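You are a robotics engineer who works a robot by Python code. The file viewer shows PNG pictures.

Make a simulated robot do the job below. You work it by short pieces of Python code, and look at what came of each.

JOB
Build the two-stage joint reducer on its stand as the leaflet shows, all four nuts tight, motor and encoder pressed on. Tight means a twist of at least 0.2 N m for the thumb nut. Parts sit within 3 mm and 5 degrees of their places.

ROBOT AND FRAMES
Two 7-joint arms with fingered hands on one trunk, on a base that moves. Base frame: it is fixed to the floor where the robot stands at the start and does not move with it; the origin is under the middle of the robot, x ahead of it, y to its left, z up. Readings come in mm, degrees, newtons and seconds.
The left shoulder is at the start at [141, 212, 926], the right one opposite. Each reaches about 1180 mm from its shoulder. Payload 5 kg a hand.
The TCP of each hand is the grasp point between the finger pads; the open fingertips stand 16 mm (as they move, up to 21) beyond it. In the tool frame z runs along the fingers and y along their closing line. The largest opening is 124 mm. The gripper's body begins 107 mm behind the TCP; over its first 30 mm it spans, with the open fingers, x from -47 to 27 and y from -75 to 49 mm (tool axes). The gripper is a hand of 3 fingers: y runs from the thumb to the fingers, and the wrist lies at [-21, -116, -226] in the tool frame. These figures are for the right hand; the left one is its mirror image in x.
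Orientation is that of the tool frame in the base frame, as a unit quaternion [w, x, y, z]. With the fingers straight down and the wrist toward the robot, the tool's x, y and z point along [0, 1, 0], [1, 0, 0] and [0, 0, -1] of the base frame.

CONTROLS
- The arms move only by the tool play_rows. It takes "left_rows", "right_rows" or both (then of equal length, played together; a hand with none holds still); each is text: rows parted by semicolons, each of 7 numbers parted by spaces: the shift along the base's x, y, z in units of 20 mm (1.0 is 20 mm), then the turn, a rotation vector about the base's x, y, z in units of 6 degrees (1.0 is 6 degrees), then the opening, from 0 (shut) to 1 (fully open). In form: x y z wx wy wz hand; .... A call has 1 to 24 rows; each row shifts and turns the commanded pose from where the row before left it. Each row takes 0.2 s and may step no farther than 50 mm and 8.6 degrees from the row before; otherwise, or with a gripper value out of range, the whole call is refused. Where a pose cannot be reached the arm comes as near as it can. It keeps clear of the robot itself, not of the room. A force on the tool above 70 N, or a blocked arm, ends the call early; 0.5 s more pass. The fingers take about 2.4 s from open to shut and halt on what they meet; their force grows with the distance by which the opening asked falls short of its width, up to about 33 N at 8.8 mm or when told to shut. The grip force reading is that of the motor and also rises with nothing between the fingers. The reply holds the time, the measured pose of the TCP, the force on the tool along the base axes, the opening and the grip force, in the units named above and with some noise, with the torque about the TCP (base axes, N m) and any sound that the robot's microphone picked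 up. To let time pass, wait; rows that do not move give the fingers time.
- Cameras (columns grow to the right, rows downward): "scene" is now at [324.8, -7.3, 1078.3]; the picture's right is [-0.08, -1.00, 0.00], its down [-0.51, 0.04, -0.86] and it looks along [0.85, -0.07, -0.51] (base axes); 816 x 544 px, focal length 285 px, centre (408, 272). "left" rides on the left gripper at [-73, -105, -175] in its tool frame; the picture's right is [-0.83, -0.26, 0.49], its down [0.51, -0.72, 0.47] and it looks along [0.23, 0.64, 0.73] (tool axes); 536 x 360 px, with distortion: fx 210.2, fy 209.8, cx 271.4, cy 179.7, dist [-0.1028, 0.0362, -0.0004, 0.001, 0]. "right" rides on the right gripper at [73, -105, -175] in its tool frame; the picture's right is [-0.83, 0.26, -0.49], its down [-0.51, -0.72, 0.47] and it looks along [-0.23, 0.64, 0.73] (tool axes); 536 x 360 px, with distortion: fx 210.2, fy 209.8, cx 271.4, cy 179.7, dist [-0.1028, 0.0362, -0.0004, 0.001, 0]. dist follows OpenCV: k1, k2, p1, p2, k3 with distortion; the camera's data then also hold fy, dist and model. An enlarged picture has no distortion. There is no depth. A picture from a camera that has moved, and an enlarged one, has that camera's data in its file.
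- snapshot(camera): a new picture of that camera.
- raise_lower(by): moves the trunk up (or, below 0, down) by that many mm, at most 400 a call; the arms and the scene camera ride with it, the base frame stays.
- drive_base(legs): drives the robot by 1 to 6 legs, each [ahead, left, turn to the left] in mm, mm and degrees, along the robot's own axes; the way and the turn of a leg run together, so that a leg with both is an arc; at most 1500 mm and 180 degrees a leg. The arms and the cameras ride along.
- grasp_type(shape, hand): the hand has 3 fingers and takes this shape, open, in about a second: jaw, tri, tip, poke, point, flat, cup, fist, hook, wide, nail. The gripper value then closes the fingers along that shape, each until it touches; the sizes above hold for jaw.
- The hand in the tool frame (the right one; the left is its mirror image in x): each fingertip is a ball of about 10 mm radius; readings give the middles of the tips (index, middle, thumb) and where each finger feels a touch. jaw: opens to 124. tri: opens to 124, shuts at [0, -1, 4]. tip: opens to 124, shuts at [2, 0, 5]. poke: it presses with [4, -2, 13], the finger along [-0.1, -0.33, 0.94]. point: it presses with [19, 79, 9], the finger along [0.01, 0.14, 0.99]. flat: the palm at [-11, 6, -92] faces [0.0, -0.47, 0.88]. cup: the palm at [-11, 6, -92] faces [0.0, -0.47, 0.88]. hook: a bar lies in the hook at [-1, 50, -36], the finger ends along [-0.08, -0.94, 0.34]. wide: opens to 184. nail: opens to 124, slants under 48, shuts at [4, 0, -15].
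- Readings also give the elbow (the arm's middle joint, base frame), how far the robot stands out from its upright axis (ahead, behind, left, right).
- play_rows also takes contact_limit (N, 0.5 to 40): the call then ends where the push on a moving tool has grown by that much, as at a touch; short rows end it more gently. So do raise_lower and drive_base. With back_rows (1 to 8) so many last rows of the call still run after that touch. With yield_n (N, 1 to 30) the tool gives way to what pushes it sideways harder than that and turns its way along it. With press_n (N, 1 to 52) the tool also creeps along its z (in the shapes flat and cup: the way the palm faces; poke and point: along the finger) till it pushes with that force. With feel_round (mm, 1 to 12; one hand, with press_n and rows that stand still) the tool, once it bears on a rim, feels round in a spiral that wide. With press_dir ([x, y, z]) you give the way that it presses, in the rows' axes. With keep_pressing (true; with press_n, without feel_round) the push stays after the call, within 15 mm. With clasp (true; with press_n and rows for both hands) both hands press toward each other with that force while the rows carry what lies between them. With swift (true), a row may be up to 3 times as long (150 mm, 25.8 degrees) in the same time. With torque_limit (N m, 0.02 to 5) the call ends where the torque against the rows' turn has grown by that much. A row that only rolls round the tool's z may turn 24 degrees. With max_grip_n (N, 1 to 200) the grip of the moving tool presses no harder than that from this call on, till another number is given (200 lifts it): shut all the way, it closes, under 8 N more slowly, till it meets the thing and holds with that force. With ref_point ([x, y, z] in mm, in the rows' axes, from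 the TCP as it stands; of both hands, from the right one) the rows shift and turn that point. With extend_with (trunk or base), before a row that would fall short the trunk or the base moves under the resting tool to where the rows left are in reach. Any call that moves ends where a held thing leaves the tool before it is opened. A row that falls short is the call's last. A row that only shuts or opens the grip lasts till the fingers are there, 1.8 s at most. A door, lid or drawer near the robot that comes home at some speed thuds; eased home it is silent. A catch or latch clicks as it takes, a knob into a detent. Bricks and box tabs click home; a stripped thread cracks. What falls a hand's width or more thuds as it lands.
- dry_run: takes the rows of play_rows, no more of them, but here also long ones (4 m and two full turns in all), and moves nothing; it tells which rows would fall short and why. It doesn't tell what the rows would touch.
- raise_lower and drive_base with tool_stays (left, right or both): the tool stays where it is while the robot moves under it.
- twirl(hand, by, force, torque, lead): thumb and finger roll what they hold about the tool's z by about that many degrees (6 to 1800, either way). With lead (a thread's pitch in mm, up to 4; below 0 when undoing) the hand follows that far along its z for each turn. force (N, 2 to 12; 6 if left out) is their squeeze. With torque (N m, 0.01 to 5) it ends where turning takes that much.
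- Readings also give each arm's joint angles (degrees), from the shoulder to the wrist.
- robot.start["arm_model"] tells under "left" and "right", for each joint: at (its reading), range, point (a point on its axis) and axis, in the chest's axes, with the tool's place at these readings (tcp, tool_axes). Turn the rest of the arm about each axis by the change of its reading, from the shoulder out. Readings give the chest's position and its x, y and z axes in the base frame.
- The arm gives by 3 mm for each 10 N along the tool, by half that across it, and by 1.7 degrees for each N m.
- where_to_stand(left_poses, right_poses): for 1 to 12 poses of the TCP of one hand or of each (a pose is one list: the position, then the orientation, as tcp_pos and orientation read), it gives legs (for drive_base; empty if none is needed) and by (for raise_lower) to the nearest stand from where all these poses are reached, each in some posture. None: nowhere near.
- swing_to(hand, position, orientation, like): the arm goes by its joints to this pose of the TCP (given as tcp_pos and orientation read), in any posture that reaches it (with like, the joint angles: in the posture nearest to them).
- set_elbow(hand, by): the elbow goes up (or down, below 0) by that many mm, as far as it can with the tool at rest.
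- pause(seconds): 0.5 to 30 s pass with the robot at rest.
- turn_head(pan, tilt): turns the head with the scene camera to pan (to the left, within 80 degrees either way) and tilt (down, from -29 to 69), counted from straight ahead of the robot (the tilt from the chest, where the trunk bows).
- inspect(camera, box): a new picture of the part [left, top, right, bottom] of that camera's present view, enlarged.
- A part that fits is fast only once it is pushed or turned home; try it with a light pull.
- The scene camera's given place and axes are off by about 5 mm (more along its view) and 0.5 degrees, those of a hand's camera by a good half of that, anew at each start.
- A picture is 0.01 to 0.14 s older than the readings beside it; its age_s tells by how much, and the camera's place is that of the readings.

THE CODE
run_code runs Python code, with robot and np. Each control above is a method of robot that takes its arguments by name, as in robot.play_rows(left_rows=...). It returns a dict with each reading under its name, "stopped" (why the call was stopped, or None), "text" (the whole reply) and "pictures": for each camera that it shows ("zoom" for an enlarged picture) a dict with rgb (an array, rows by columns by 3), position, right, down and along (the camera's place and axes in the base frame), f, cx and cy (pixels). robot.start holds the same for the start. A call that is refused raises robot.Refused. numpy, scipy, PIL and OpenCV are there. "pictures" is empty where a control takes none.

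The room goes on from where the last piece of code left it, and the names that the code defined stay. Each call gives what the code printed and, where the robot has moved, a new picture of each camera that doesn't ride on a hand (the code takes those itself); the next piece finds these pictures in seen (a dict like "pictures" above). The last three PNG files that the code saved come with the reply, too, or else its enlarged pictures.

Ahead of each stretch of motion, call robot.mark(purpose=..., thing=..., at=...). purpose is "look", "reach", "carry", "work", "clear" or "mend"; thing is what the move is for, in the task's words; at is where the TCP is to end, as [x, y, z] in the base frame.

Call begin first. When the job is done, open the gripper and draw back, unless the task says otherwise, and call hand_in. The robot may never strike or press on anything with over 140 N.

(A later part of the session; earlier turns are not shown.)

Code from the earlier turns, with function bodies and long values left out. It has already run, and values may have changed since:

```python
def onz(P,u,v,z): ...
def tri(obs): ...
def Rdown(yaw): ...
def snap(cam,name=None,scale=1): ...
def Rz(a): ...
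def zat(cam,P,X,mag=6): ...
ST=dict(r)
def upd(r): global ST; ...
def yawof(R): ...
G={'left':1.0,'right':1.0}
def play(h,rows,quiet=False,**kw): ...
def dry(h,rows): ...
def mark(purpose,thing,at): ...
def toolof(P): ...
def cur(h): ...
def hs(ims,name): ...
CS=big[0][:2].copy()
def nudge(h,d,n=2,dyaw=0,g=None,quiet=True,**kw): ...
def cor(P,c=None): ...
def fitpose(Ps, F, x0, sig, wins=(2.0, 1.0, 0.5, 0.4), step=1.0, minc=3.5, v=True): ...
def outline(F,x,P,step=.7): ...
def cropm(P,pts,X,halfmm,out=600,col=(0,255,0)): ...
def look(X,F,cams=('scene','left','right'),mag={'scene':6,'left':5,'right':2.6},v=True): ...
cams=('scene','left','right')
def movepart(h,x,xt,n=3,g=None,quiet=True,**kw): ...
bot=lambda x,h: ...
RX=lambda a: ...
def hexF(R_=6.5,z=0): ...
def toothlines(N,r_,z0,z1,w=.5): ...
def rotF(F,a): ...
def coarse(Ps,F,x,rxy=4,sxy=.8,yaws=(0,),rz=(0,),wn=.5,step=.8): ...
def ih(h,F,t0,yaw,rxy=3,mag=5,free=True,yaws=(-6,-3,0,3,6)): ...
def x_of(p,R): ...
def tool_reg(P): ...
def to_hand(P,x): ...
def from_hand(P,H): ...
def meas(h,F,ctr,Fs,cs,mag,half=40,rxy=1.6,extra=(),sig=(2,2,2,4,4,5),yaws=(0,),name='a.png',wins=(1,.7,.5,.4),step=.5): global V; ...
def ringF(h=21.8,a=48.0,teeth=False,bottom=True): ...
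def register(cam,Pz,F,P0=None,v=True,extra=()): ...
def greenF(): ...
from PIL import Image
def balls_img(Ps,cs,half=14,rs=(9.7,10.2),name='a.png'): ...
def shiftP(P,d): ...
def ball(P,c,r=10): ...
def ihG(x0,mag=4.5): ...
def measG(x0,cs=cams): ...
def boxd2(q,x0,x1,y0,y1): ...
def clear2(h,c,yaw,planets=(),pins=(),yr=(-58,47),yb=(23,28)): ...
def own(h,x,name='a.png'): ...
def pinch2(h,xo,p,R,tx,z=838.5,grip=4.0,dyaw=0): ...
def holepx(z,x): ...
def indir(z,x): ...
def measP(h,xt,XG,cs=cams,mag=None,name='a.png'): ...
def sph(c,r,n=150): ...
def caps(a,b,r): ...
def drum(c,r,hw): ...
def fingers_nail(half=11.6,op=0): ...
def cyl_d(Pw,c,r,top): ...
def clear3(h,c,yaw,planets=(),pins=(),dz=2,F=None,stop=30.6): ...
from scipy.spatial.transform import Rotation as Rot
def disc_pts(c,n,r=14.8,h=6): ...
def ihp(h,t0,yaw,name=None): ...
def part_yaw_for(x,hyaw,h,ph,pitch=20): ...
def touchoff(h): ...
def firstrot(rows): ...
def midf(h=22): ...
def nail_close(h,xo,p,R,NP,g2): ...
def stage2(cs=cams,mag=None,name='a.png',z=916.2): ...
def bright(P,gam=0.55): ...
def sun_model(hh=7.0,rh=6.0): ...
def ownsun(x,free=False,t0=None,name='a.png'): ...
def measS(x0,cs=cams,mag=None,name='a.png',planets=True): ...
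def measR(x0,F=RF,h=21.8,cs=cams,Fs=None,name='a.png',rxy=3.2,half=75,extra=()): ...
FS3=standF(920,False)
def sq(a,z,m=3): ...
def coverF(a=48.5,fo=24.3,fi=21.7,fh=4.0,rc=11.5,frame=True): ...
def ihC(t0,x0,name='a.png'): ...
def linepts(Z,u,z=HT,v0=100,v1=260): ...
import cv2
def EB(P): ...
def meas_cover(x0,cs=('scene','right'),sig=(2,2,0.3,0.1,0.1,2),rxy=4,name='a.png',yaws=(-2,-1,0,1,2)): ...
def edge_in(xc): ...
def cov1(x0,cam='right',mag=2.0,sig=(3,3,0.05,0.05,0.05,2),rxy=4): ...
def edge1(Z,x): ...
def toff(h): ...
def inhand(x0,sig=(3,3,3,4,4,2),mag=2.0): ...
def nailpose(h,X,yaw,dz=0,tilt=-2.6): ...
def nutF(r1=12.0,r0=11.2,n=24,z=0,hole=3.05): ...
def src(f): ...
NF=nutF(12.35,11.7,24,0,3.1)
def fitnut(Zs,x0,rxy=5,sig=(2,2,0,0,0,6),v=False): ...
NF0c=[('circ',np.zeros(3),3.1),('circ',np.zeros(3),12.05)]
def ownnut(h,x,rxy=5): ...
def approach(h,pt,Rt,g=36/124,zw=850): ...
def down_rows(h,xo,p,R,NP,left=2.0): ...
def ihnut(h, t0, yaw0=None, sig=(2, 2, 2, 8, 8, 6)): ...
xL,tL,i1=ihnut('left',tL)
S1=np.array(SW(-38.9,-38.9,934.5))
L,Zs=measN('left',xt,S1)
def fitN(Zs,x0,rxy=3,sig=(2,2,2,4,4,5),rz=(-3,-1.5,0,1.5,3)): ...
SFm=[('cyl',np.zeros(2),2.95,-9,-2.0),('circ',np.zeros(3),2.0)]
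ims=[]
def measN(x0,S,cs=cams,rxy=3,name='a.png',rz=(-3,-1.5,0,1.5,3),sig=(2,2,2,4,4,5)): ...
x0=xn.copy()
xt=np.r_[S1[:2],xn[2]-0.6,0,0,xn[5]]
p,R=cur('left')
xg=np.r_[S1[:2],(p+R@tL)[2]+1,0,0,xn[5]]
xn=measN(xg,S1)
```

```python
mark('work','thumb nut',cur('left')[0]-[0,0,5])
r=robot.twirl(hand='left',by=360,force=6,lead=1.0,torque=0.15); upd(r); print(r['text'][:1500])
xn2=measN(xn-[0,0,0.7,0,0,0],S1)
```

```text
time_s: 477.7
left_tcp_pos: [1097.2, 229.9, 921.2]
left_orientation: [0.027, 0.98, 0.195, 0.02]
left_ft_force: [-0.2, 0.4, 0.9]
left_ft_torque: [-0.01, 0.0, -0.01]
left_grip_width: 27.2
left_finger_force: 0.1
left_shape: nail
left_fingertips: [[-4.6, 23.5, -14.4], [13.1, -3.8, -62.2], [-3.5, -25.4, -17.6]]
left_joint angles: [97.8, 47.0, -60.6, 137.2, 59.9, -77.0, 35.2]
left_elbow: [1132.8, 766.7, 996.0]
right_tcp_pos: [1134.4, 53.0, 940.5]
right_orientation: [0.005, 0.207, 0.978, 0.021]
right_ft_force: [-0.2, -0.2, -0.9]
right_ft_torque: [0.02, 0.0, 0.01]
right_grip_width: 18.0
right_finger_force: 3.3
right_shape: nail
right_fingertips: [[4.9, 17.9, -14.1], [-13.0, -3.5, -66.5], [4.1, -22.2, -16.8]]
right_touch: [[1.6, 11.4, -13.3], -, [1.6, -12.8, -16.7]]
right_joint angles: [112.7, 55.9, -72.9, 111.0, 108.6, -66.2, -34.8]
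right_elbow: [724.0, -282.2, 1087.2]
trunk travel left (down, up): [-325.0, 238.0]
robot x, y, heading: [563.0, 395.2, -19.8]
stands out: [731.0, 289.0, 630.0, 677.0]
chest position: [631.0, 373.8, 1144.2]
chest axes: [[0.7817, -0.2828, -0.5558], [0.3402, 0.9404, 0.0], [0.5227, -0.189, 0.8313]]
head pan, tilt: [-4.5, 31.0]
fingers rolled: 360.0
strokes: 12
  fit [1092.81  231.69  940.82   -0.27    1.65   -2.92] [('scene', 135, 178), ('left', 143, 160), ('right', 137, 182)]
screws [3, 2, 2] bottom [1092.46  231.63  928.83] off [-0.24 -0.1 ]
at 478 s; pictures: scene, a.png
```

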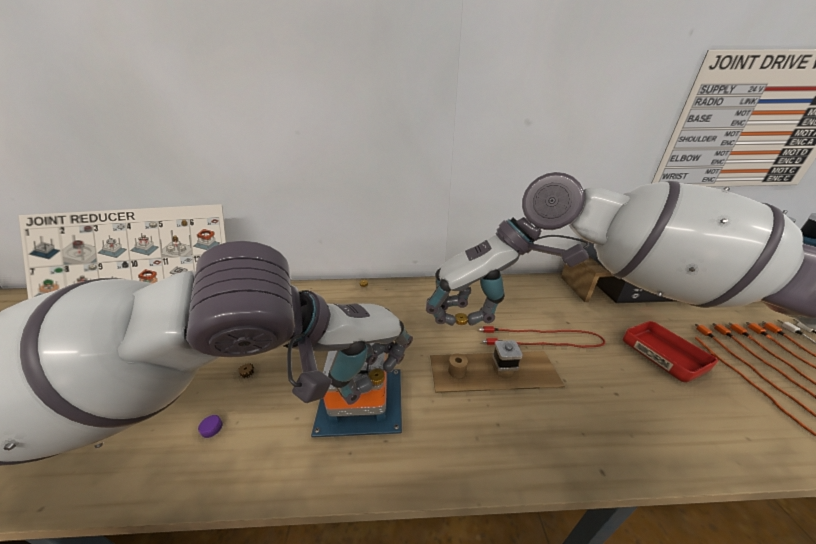

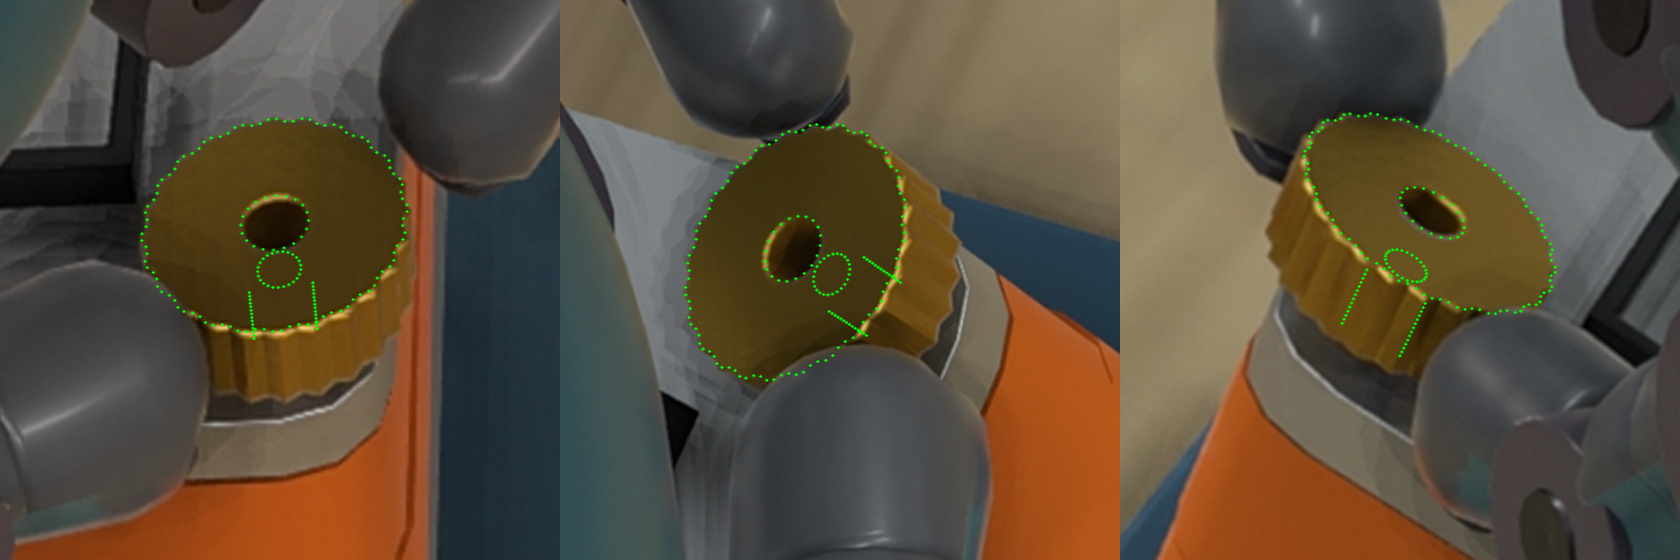

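```python
def tw(h,by,lead=1.1,torque=0.3,force=6):
    r=robot.twirl(hand=h,by=by,force=force,lead=lead,torque=torque); upd(r)
    print({k:v for k,v in r.items() if k not in ('pictures','text') and not k.startswith(('left_','right_','chest','trunk','robot','stands','head'))})
    print(r[h+'_tcp_pos'],r[h+'_ft_force'],r[h+'_ft_torque'],r[h+'_grip_width'],r.get(h+'_touch'))
    return r
r=tw('left',900)
xn=measN(xn2-[0,0,3.0,0,0,0],S1)
```

```text
{'stopped': 'the grip shut on nothing', 'time_s': 530.2, 'fingers rolled': 860.0, 'strokes': 25}
[1096.6, 230.2, 917.0] [0.0, -0.6, -0.2] [-0.03, 0.0, -0.03] 33.5 None
  fit [1092.8   231.74  938.13   -0.22    1.53   -5.75] [('scene', 149, 181), ('left', 157, 178), ('right', 140, 180)]
screws [3, 2, 2] bottom [1092.48  231.69  926.14] off [-0.21 -0.04]
at 530 s; pictures: scene, a.png
```

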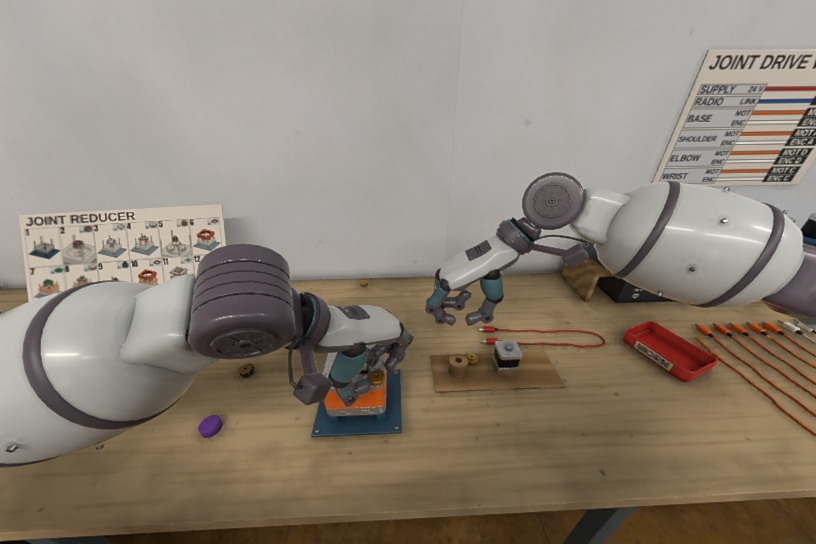

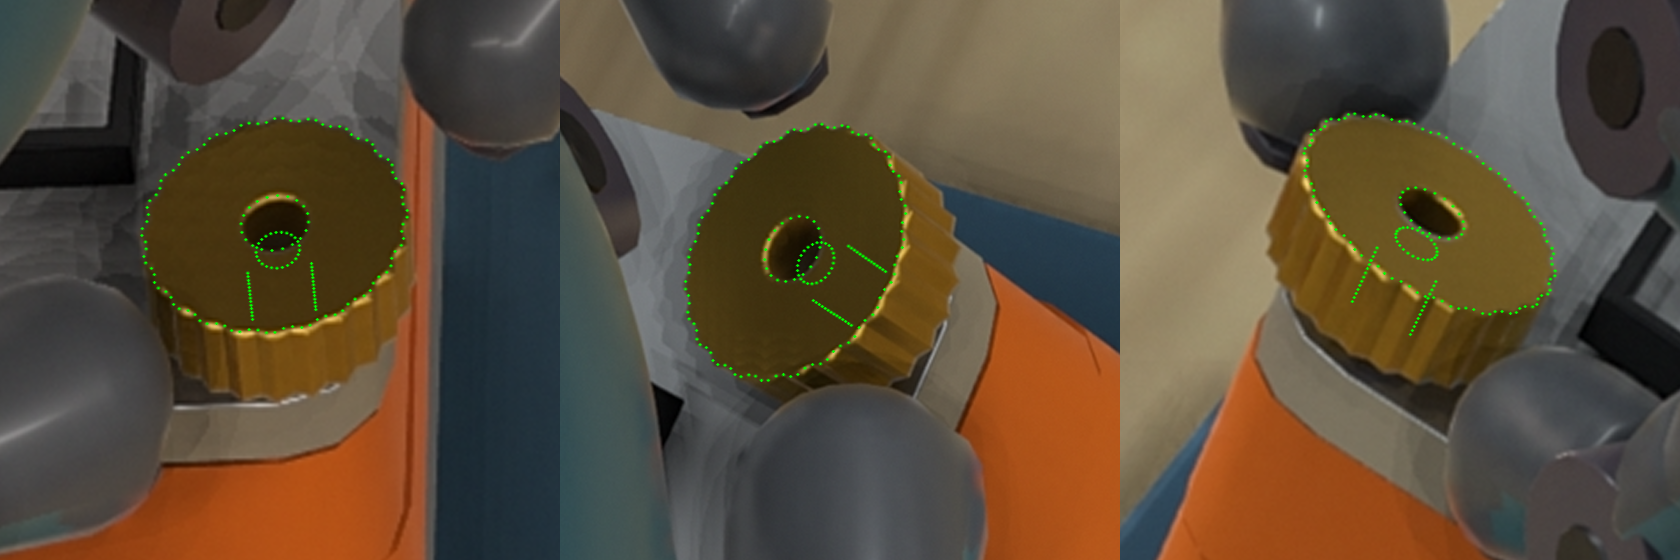

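```python
print(r['text'][-900:])
Ps=snap('scene'); Pr=snap('right')
Xd=onz(cor(Ps),472,358,838); print(Xd,EB(Xd))
Za=zat('scene',Ps,Xd,6); Zb=zat('right',Pr,Xd,3.5)
Image.fromarray(Za['rgb']).save('a.png'); hs([Pr['rgb'],Zb['rgb']] if Zb['rgb'].shape[0]==Pr['rgb'].shape[0] else [Pr['rgb'],cv2.resize(Zb['rgb'],(536,360))],'b.png')
```

```text
-4.2, -57.3], [-3.1, -26.6, -15.5]]
left_joint angles: [97.5, 47.1, -60.7, 137.2, 59.6, -76.8, 35.2]
left_elbow: [1127.8, 767.8, 997.5]
right_tcp_pos: [1134.4, 53.0, 940.5]
right_orientation: [0.005, 0.207, 0.978, 0.021]
right_ft_force: [0.1, 0.2, 0.3]
right_ft_torque: [0.02, -0.02, 0.03]
right_grip_width: 17.0
right_finger_force: 0.1
right_shape: nail
right_fingertips: [[5.3, 18.9, -14.6], [-13.0, -4.0, -57.2], [3.2, -19.9, -15.9]]
right_joint angles: [112.7, 55.9, -72.9, 111.0, 108.6, -66.2, -34.8]
right_elbow: [724.0, -282.2, 1087.2]
trunk travel left (down, up): [-325.0, 238.0]
robot x, y, heading: [563.0, 395.2, -19.8]
stands out: [731.0, 289.0, 631.0, 677.0]
chest position: [631.0, 373.7, 1144.2]
chest axes: [[0.7817, -0.2828, -0.5558], [0.3402, 0.9404, 0.0], [0.5227, -0.1891, 0.8313]]
head pan, tilt: [-4.5, 31.0]
fingers rolled: 860.0
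strokes: 25
stopped: the grip shut on nothing
[1131.     16.23  838.  ] [246.85 240.16 838.  ]
at 530 s; pictures: a.png, b.png
```

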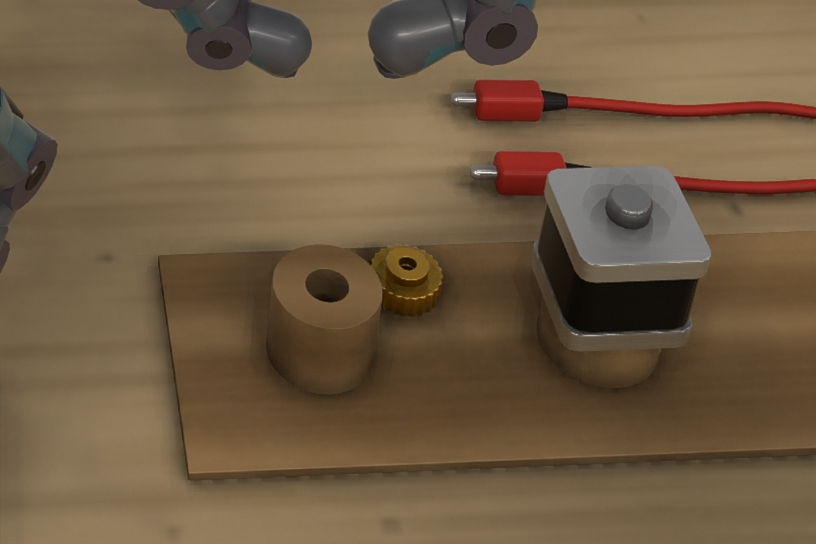

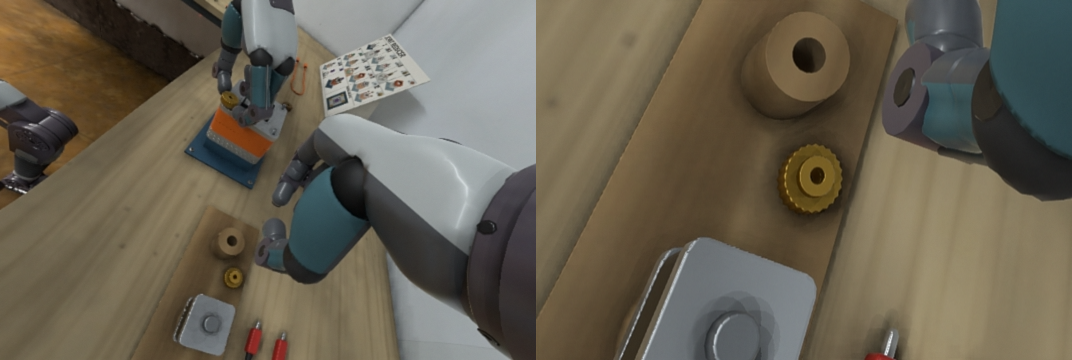

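```python
Zb6=zat('right',Pr,Xd,6)
Xh,res=tri([(cor(Za),407.5,263),(cor(Zb),817.5-536,175*Zb['rgb'].shape[0]/360)]); print('hub top',Xh,res)
HF=[('circ',np.zeros(3),3.1),('circ',np.zeros(3),7.0)]
for rr_ in (6.5,7.0,7.5):
    xh=fitpose([Za,Zb6],[('circ',np.zeros(3),3.1),('circ',np.zeros(3),rr_)],np.r_[Xh,0,0,0],(2,2,2,0,0,0),wins=(1,0.6,0.4),step=0.5)
xd=coarse([Za,Zb6],nutF(12.35,11.7,24,0,0),xh-[0,0,4,0,0,0],rxy=0.6,sxy=0.3,yaws=np.arange(-7,8,1.0),rz=(-1,-0.5,0,0.5,1),wn=0.25,step=0.5)
xd=fitpose([Za,Zb6],nutF(12.35,11.7,24,0,0),xd,(2,2,2,0,0,4),wins=(0.6,0.4),step=0.5)
FB=[('circ',np.zeros(3),12.1,'front')]
xb=fitpose([Za,Zb6],FB,xd-[0,0,8,0,0,0],(0,0,2,0,0,0),wins=(1.5,0.8,0.5),step=0.5)
hs([cropm(Z,np.vstack([outline(HF,xh,Z,1),outline(nutF(12.35,11.7,24,0,0),xd,Z,1),outline(FB,xb,Z,1)]),xd[:3],24,640) for Z in (Za,Zb6)],'a.png')
print('post',tri([(cor(Za),327,285),(cor(Zb),809-536,54)]),'motor rear shaft',tri([(cor(Za),629,203),(cor(Zb),736-536,338)]))
```

```text
hub top [1133.79   14.22  838.39] [0.3, 0.3]
  fit [1133.22   13.97  838.5     0.      0.      0.  ] [('scene', 30, 60), ('right', 33, 61)]
  fit [1133.86   14.22  838.12    0.      0.      0.  ] [('scene', 50, 107), ('right', 61, 105)]
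  fit [1133.5    14.03  838.19    0.      0.      0.  ] [('scene', 37, 93), ('right', 115, 131)]
  fit [1133.64   14.05  834.3     0.      0.     -5.03] [('scene', 62, 117), ('right', 91, 144)]
  fit [1133.64   14.05  826.      0.      0.     -5.03] [('scene', 24, 47), ('right', 33, 62)]
post (array([1123.56,   55.79,  857.3 ]), [0.36, 0.36]) motor rear shaft (array([1088.1 ,  -32.47,  889.79]), [0.24, 0.24])
at 530 s; pictures: a.png
```

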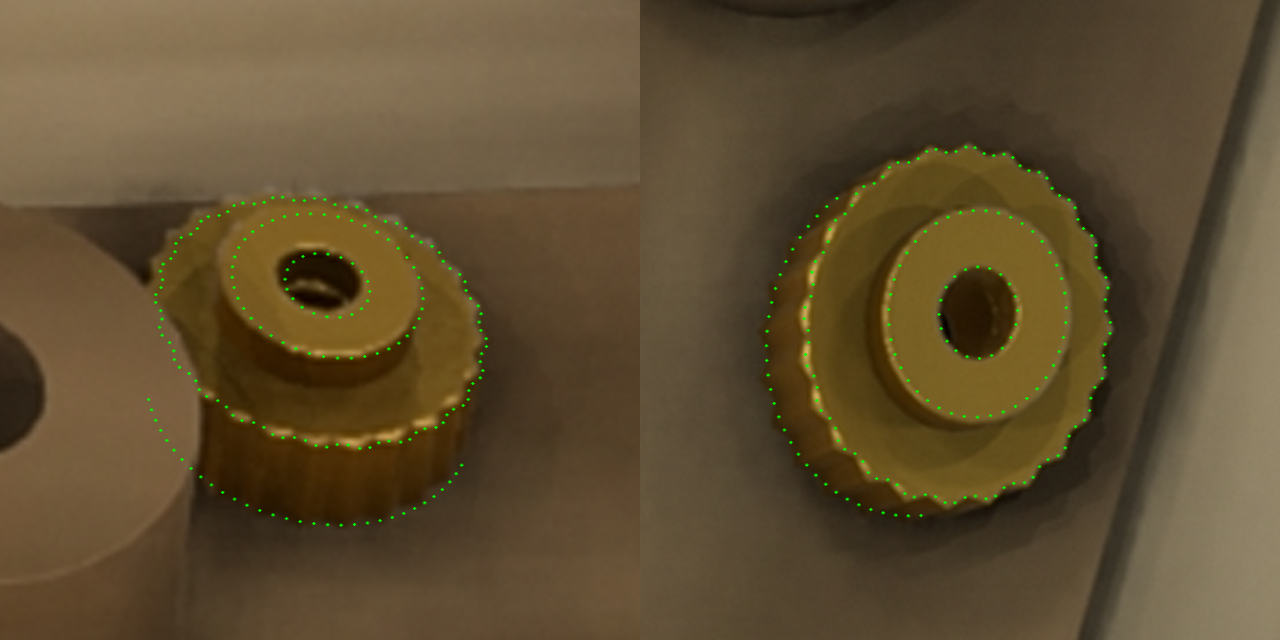

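```python
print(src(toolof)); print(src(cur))
NH=12.3
def measN(x0,S,h='left',cs=cams,rxy=3,name='a.png',rz=(-3,-1.5,0,1.5,3),sig=(2,2,2,4,4,5)):
    ctr=np.r_[CS[:2],915]
    L=look(ctr,FS3,cams=cs,mag={'scene':4,'left':2.0,'right':2.0},v=False); Zs=[]
    for c in cs:
        P0=L[c+'0']; z=zat(c,P0,np.array(x0[:3]),6); z['dc']=P0['dc']; Zs.append(z)
    xn=fitN(Zs,x0,rxy,sig,rz); b=bot(xn,NH); p,R=toolof(L[h+'0'])
    print('screws',[L[c+'0']['nscrew'] for c in cs],'bottom',b,'off',b[:2]-S[:2],'in tool',R.T@(xn[:3]-p))
    hs([cropm(Z,np.vstack([outline(NF,xn,Z,1),outline(SFm,np.r_[S,0,0,0],Z,0.5)]),xn[:3]-[0,0,8],26,560) for Z in Zs],name)
    return xn,R.T@(xn[:3]-p)
xn,tn=measN(xn,S1); print(ST['left_fingertips'])
```

```text
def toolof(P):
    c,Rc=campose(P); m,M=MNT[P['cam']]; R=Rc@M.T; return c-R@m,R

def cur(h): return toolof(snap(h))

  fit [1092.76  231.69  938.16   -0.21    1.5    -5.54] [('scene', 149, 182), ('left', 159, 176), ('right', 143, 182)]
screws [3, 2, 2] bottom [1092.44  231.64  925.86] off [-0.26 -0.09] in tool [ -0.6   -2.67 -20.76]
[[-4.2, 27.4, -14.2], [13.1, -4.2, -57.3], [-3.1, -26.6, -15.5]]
at 530 s; pictures: a.png
```

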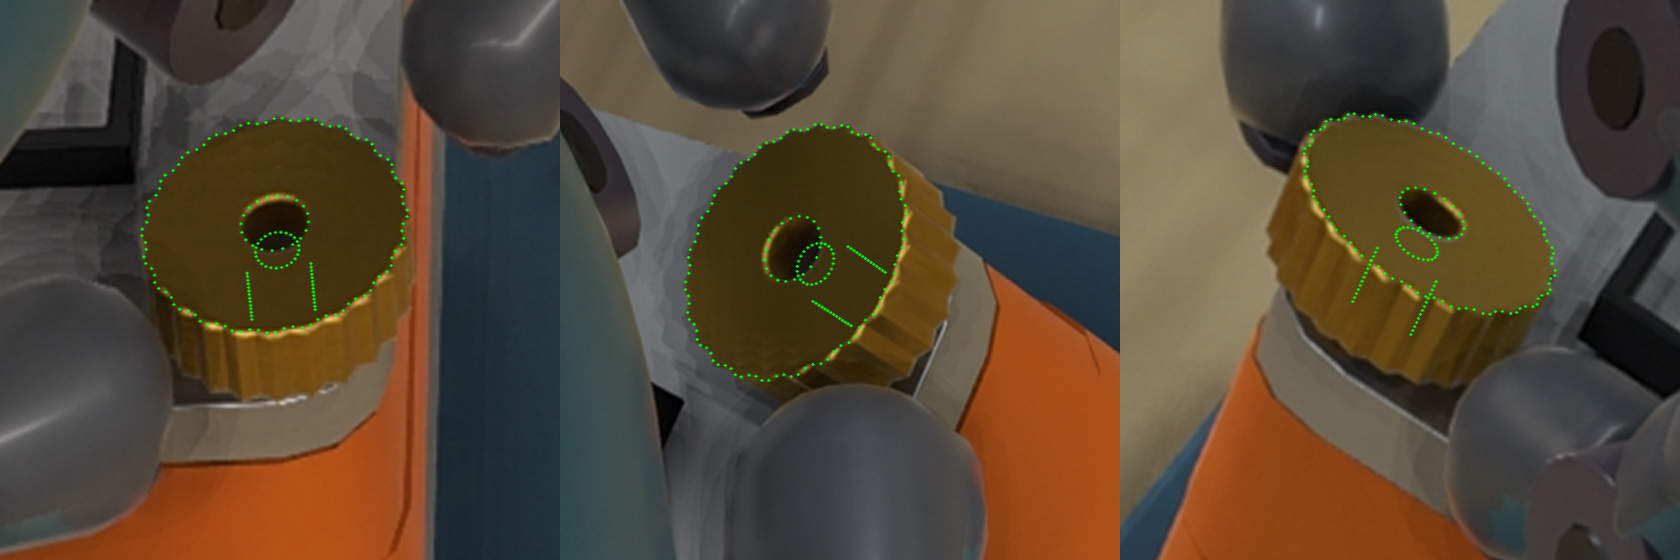

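```python
p,R=cur('left'); G['left']=33.5/124
d=R@(tn-np.array([-3.3,-2.7,-20.3])); print(d)
r=nudge('left',d,n=1,contact_limit=4)
xn,tn=measN(xn,S1)
r=tw('left',600,lead=1.0,torque=0.3)
xn,tn=measN(xn-[0,0,1.0,0,0,0],S1)
```

```text
[2.48 1.03 0.54]
  fit [1092.94  231.83  938.03   -0.38    1.59   -6.21] [('scene', 138, 178), ('left', 137, 174), ('right', 132, 181)]
screws [3, 2, 2] bottom [1092.6   231.75  925.74] off [-0.09  0.03] in tool [ -5.16  -2.19 -20.37]
{'stopped': None, 'time_s': 567.5, 'fingers rolled': 597.0, 'strokes': 17}
[1100.0, 229.8, 917.6] [-0.5, 1.2, 1.0] [0.01, 0.01, 0.0] 26.3 None
  fit [1092.83  231.82  938.08   -0.17    1.61  -13.08] [('scene', 111, 174), ('left', 136, 176), ('right', 139, 180)]
screws [3, 2, 2] bottom [1092.48  231.79  925.79] off [-0.21  0.06] in tool [ -5.13  -2.63 -21.1 ]
at 568 s; pictures: scene, a.png
```

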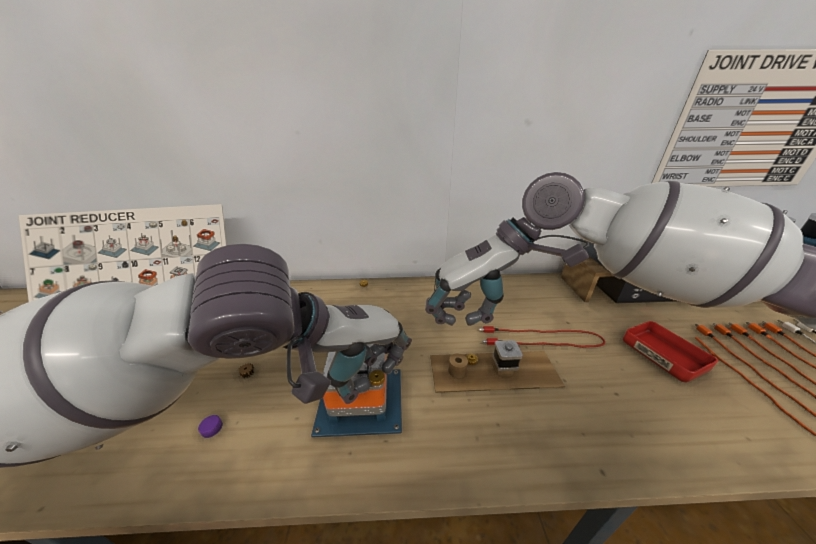

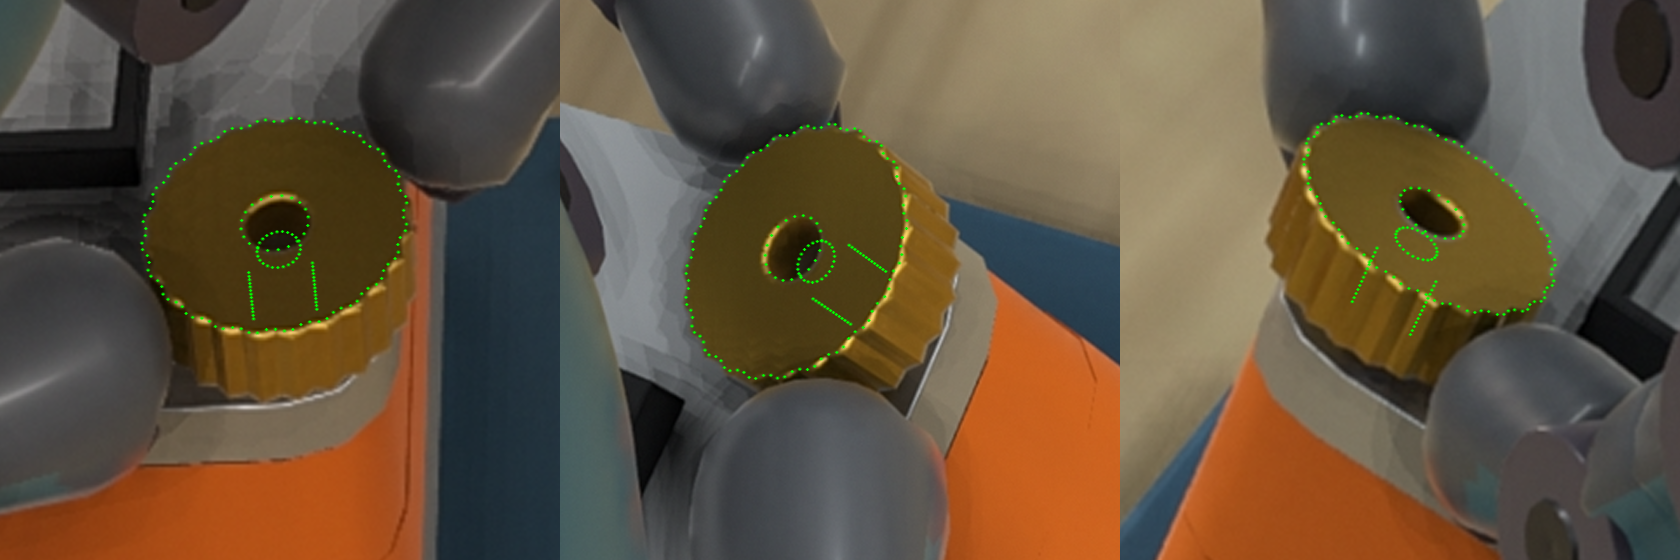

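```python
G['left']=26.3/124
g=12/124
rows=np.array([[0,0,0,0,0,0,g]]*3)
r=play('left',rows,max_grip_n=22); touchoff('left')
def nut_torque(h,tn):
    p,R=cur(h); F=np.array(ST.get(h+'_mean force',ST[h+'_ft_force'])); Tq=np.array(ST[h+'_ft_torque'])
    rr=R@tn/1000; return (Tq-np.cross(rr,F))[2]
xn,tn=measN(xn,S1); print(nut_torque('left',tn))
```

```text
t 569.2 stop: None | pos [1100.5  230.   917.8] yaw -67.4 z [0.05, -0.045, -0.998] F [1.5, 1.3, 2.0] T [-0.05, -0.01, 0.06] w 13.6 gf 7.9
   tips [[-6.4, 15.1, -14.3], [13.0, -4.0, -70.0], [-2.4, -19.5, -16.6]] joints [97.3, 47.4, -60.6, 136.9, 59.7, -76.4, 34.7]
   > left_mean force: [0.98, 0.75, 0.45]
   > left_touch: [[-6.2, 9.7, -15.1], -, [-4.9, -13.4, -16.4]]
   > right_mean force: [-0.03, -0.22, -0.04]
   > left joints allow a turn about the tool's z of: [220.0, -110.0]
touch-tip idx [ 0.2 -5.4 -0.8] thumb [-2.5  6.1  0.2] gf 7.9 w 13.6 tips [ -6.4  15.1 -14.3] [ -2.4 -19.5 -16.6]
  fit [1092.87  231.71  938.05   -0.28    1.31  -13.41] [('scene', 99, 129), ('left', 93, 127), ('right', 90, 129)]
screws [3, 2, 2] bottom [1092.59  231.65  925.75] off [-0.11 -0.08] in tool [ -5.63  -2.53 -20.84]
0.06651290475827171
at 569 s; pictures: scene, a.png
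```

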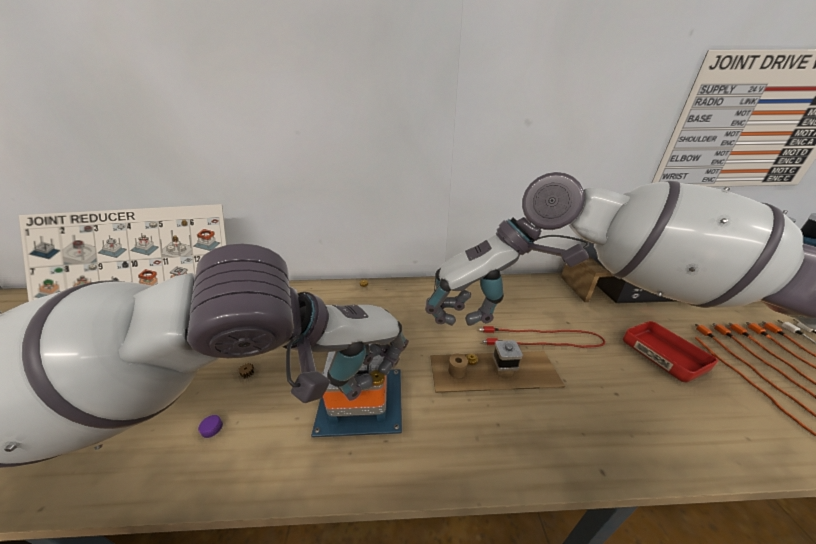

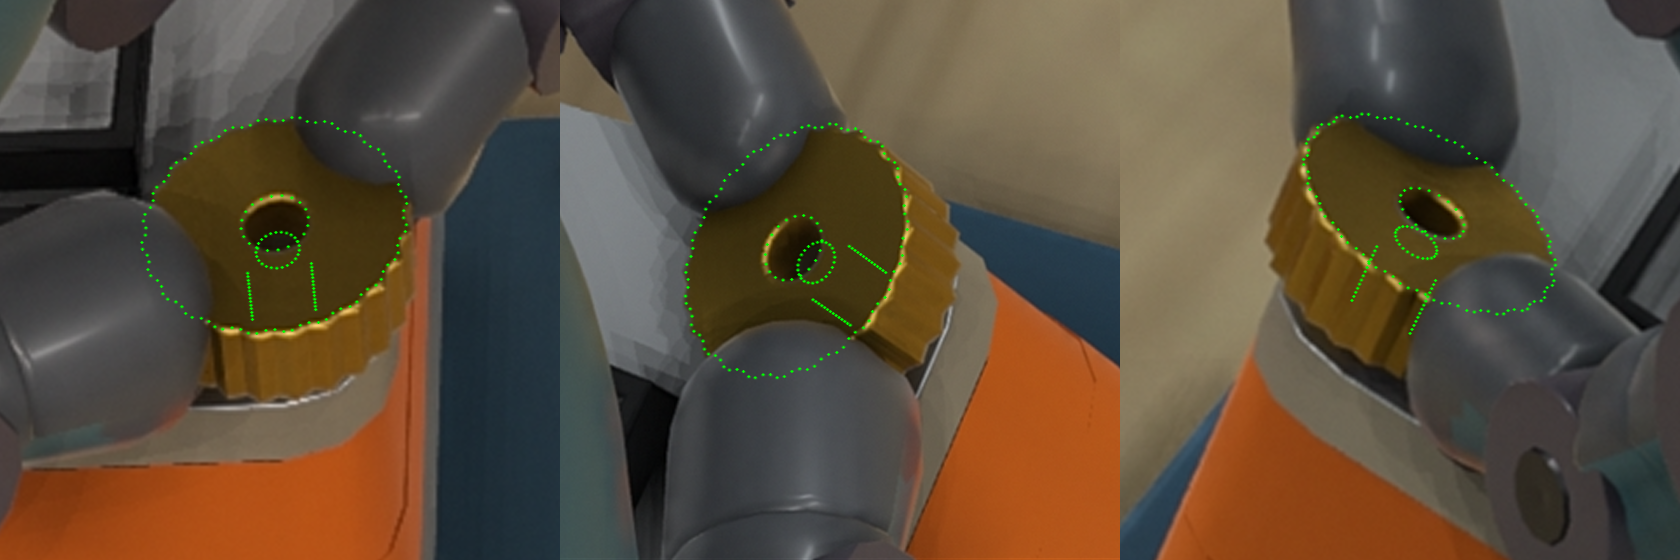

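```python
def wrist_turn(h,tn,deg,step=3.0,lim=0.25,**kw):
    p,R=cur(h); ref=R@(tn+np.array([0,0,2.0])); n=int(round(abs(deg)/step))
    rows=np.array([[0,0,0,0,0,-deg/n/6,G[h]]]*n)
    kw2=dict(kw); 
    if lim: kw2['torque_limit']=lim
    r=play(h,rows,ref_point=[float(a) for a in ref],**kw2)
    return r
def hold_torque(h,tn,k=6):
    Ts=[]; Fs=[]
    for i in range(k):
        r=robot.snapshot(camera=h); Ts.append(r[h+'_ft_torque']); Fs.append(r[h+'_ft_force'])
    p,R=cur(h); F=np.mean(Fs,0); Tq=np.mean(Ts,0); tz=(Tq-np.cross(R@tn/1000,F))[2]
    print('F',np.round(F,1),'T',np.round(Tq,3),'about nut',round(tz,3),'sd',np.round(np.std(Ts,0)[2],3)); return tz
try: hold_torque('left',tn)
except Exception as e: print('ERR',repr(e))
r=wrist_turn('left',tn,21)
touchoff('left'); print(nut_torque('left',tn))
xn,tn=measN(xn,S1)
```

```text
ERR KeyError('left_ft_torque')
t 571.1 stop: None | pos [1097.6  227.3  918.3] yaw -88.3 z [0.035, -0.063, -0.997] F [-2.7, -3.0, 7.3] T [-0.25, 0.19, -0.05] w 12.2 gf 1.4
   tips [[-5.5, 16.0, -14.3], [13.6, -5.1, -65.5], [-2.7, -19.4, -15.9]] joints [97.3, 48.5, -59.6, 131.6, 75.4, -68.8, 8.6]
   > left joints allow a turn about the tool's z of: [200.0, -140.0]
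no touch
-0.07905375262568393
  fit [1093.18  231.63  937.67    0.74    0.95   -5.73] [('scene', 113, 142), ('left', 112, 134), ('right', 70, 116)]
screws [2, 3, 2] bottom [1092.98  231.79  925.38] off [0.28 0.07] in tool [ -3.4   -2.57 -21.03]
at 571 s; pictures: scene, a.png
```

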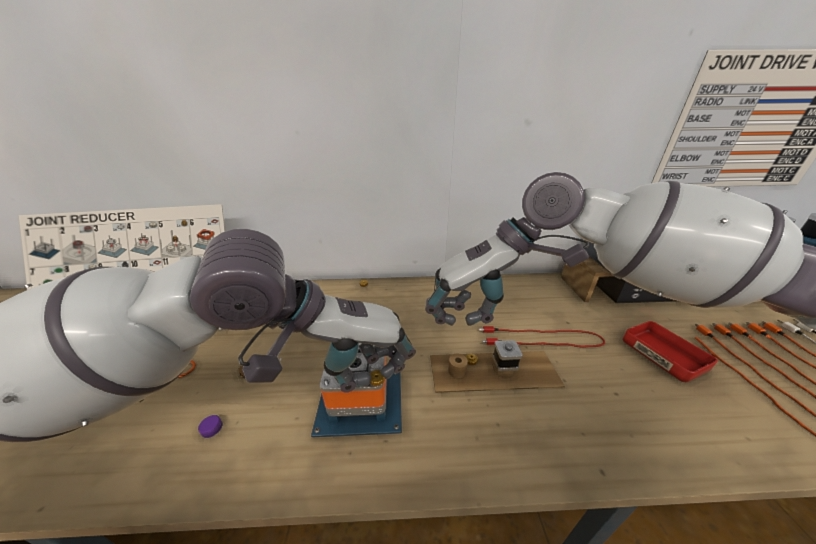

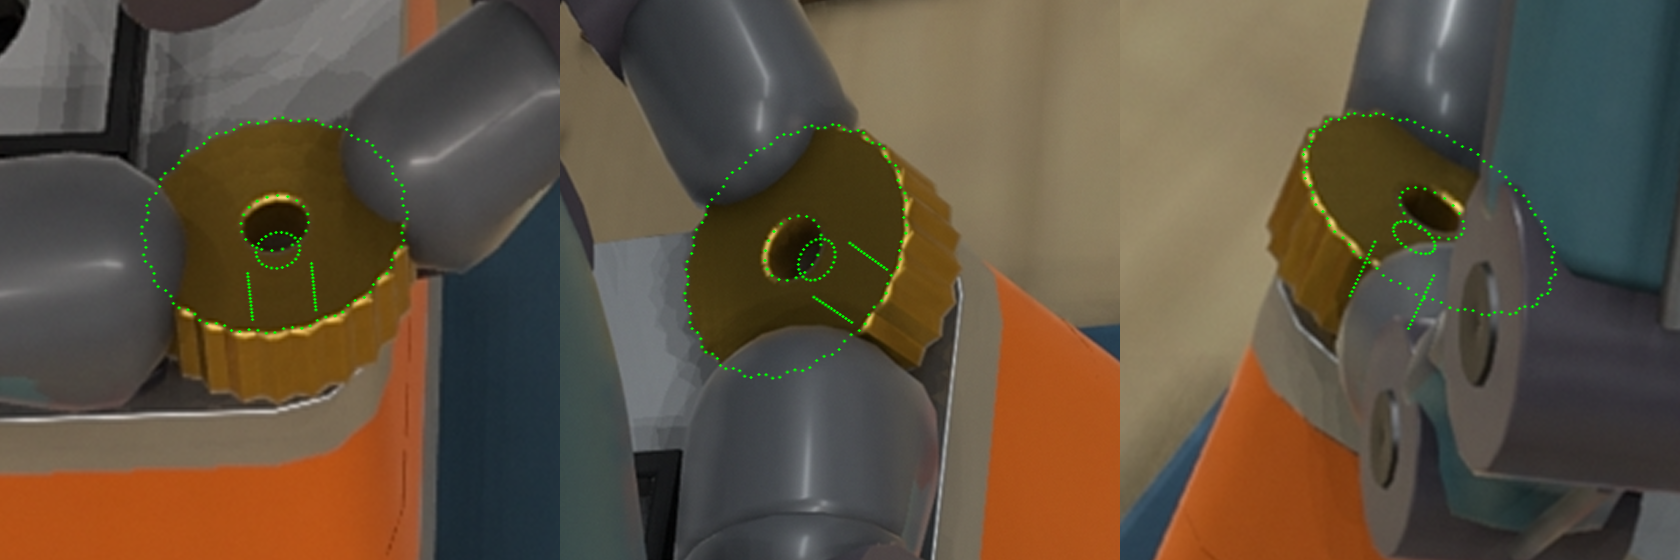

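```python
g=7/124
rows=np.array([[0,0,2/20,0,0,0,g],[0,0,0,0,0,0,g],[0,0,0,0,0,0,g],[0,0,0,0,0,0,g]])
r=play('left',rows,max_grip_n=10); touchoff('left')
xn,tn=measN(xn,S1)
```

```text
t 572.2 stop: None | pos [1098.   227.3  918.7] yaw -88.2 z [0.033, -0.063, -0.997] F [1.2, -0.7, -1.2] T [-0.05, 0.0, 0.0] w 10.6 gf 4.8
   tips [[-5.5, 15.4, -14.2], [11.6, -3.9, -66.8], [-1.7, -19.4, -16.2]] joints [97.4, 48.4, -59.5, 131.6, 75.5, -68.9, 8.7]
   > left_mean force: [0.83, -0.77, -0.7]
   > left_touch: [[-5.4, 11.0, -13.4], -, [-4.2, -13.3, -15.6]]
   > right_mean force: [-0.28, -0.15, 0.32]
   > left joints allow a turn about the tool's z of: [200.0, -140.0]
touch-tip idx [ 0.1 -4.4  0.8] thumb [-2.5  6.1  0.6] gf 4.8 w 10.6 tips [ -5.5  15.4 -14.2] [ -1.7 -19.4 -16.2]
  fit [1093.12  231.61  937.66    0.69    1.22   -1.42] [('scene', 104, 131), ('left', 109, 127), ('right', 64, 109)]
screws [2, 3, 2] bottom [1092.85  231.76  925.37] off [0.16 0.04] in tool [ -3.86  -2.58 -20.63]
at 572 s; pictures: scene, a.png
```

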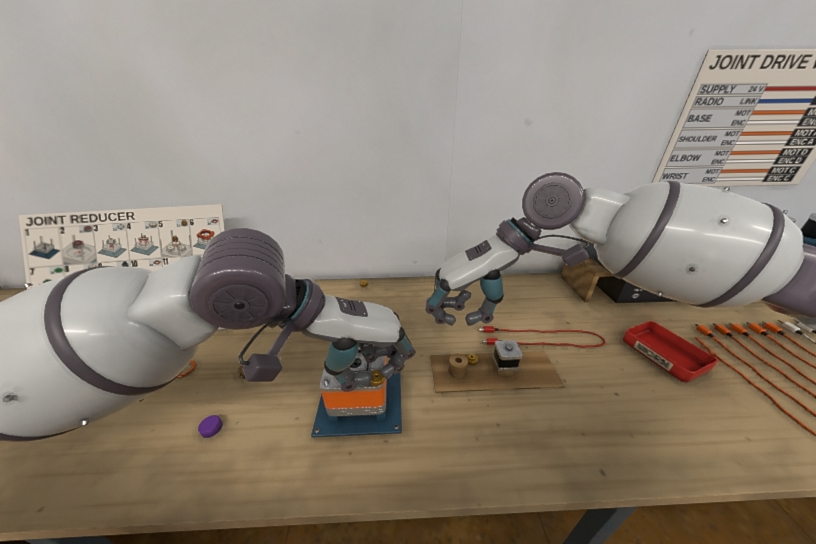

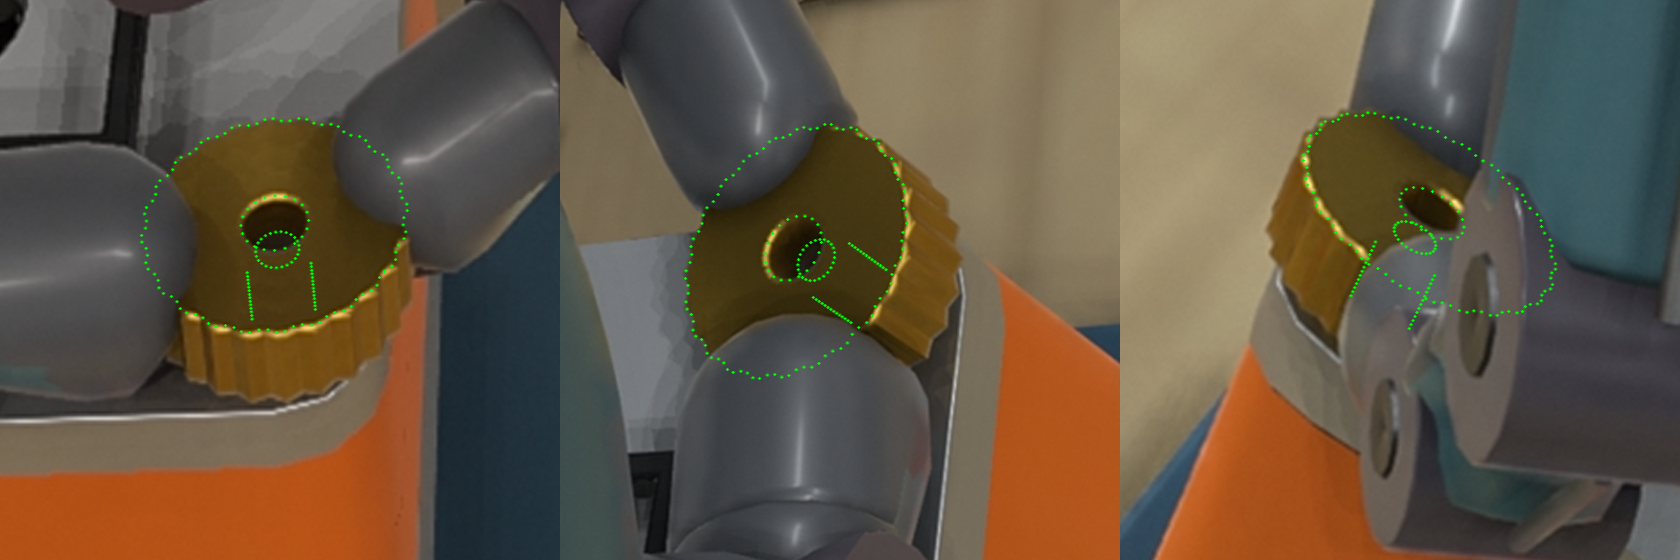

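```python
def arc_rows(h,tn,dyaw,n,tgt=None,dz=0,g=None,upright=True,tilt=0.0):
    # turn the tool about the vertical through the nut's top centre (at tn in the tool); end with that point at tgt in the tool
    p,R=cur(h); X=p+R@tn; tgt=tn if tgt is None else np.array(tgt,float); y0=yawof(R)
    R1=Rdown(y0)@RX(tilt) if upright else R
    w0=Rot.from_matrix(R1@R.T).as_rotvec(); rows=[]; pp,Rp=p,R
    gs=np.broadcast_to(G[h] if g is None else g,(n,))
    for i in range(1,n+1):
        s=i/n; s2=min(1,2*s)
        Ri=Rz(dyaw*s)@Rot.from_rotvec(w0*s2).as_matrix()@R
        pi=X+[0,0,dz*s]-Ri@(tn+(tgt-tn)*s2)
        rows.append([*((pi-pp)/20),*(np.degrees(Rot.from_matrix(Ri@Rp.T).as_rotvec())/6),gs[i-1]]); pp,Rp=pi,Ri
    return np.array(rows)
print(Rz(10).shape)
TL=np.array([-3.6,-2.4,-20.6])
rows=arc_rows('left',tn,-24,6,tgt=TL,g=3/124); print(np.round(rows,2))
r=play('left',rows,torque_limit=0.25,max_grip_n=14); touchoff('left'); print('Tz',nut_torque('left',tn))
xn,tn=measN(xn,S1)
```

```text
(3, 3)
[[-0.03  0.01 -0.01  0.2   0.1  -0.67  0.02]
 [-0.02  0.01 -0.01  0.21  0.08 -0.67  0.02]
 [-0.02  0.01 -0.    0.21  0.07 -0.67  0.02]
 [-0.01 -0.01  0.    0.    0.   -0.67  0.02]
 [-0.01 -0.01  0.    0.   -0.   -0.67  0.02]
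 [-0.01 -0.01  0.    0.    0.   -0.67  0.02]]
t 573.8 stop: None | pos [1098.   224.5  918. ] yaw -112.4 z [0.0, -0.0, -1.0] F [3.0, -2.8, -2.2] T [-0.01, 0.07, 0.09] w 11.1 gf 13.7
   tips [[-5.2, 14.3, -14.6], [11.2, -3.5, -71.5], [-3.3, -16.6, -16.8]] joints [99.6, 44.2, -60.2, 122.6, 94.1, -74.3, -19.6]
   > left_touch: [[-6.6, 10.7, -15.0], -, [-3.9, -13.2, -16.3]]
   > left joints allow a turn about the tool's z of: [170.0, -160.0]
touch-tip idx [-1.4 -3.6 -0.4] thumb [-0.6  3.4  0.5] gf 13.7 w 11.1 tips [ -5.2  14.3 -14.6] [ -3.3 -16.6 -16.8]
Tz 0.09460371497255689
  fit [1092.94  231.7   937.83    0.42    1.65   -7.01] [('scene', 104, 129), ('left', 113, 126), ('right', 19, 47)]
screws [2, 2, 2] bottom [1092.59  231.79  925.54] off [-0.11  0.06] in tool [ -5.37  -3.87 -19.58]
at 574 s; pictures: scene, a.png
```

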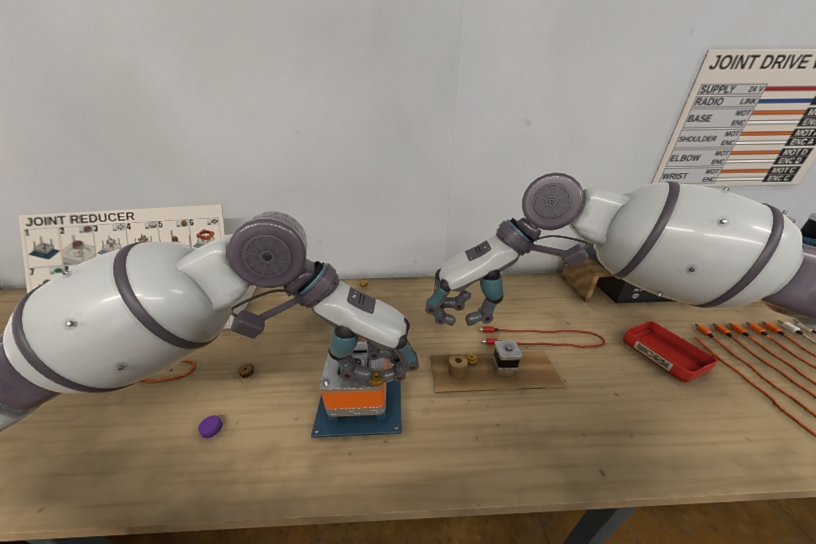

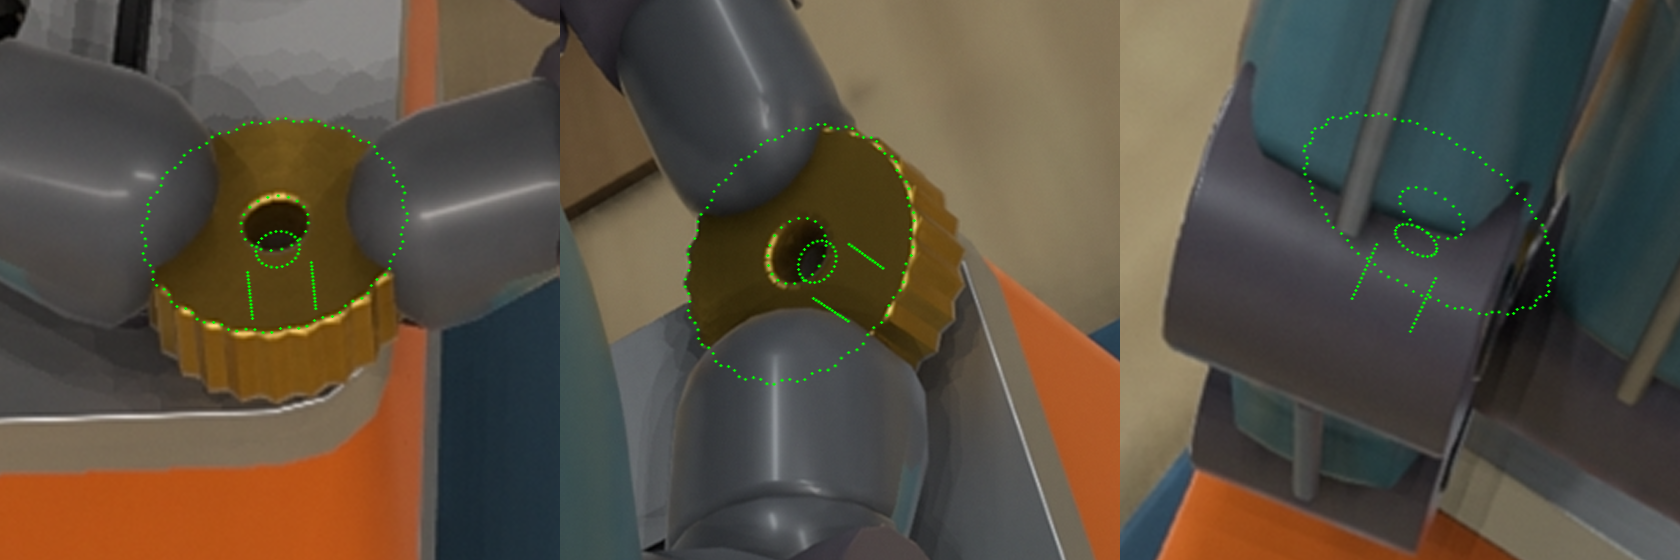

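```python
def back_stroke(h,tn,T0,deg=90,g=30/124):
    n=int(np.ceil(abs(deg)/8.3))
    a=arc_rows(h,tn,deg,n,tgt=T0,g=g)
    rows=np.vstack([[[0,0,0,0,0,0,g]],a])
    ok=dry(h,rows)
    if ok is not True: print(ok); return None
    return play(h,rows,max_grip_n=200)
r=back_stroke('left',tn,TL+[0,0,-0.3])
xn,tn=measN(xn,S1,cs=('left','right'))
```

```text
t 578.3 stop: None | pos [1097.1  234.6  917.3] yaw -22.7 z [-0.002, -0.001, -1.0] F [-0.2, 0.9, 0.4] T [0.04, -0.03, 0.0] w 31.1 gf 0.0
   tips [[-5.0, 25.6, -15.3], [12.3, -5.2, -56.7], [-2.4, -25.6, -17.2]] joints [106.1, 38.3, -70.7, 139.4, 48.6, -105.7, 84.8]
   > left joints allow a turn about the tool's z of: [260.0, -70.0]
  fit [1092.88  231.9   937.76   -0.28    0.92   -5.91] [('left', 151, 179), ('right', 134, 171)]
screws [2, 2] bottom [1092.68  231.84  925.46] off [-0.02  0.11] in tool [ -4.64  -2.3  -19.52]
at 578 s; pictures: scene, a.png
```

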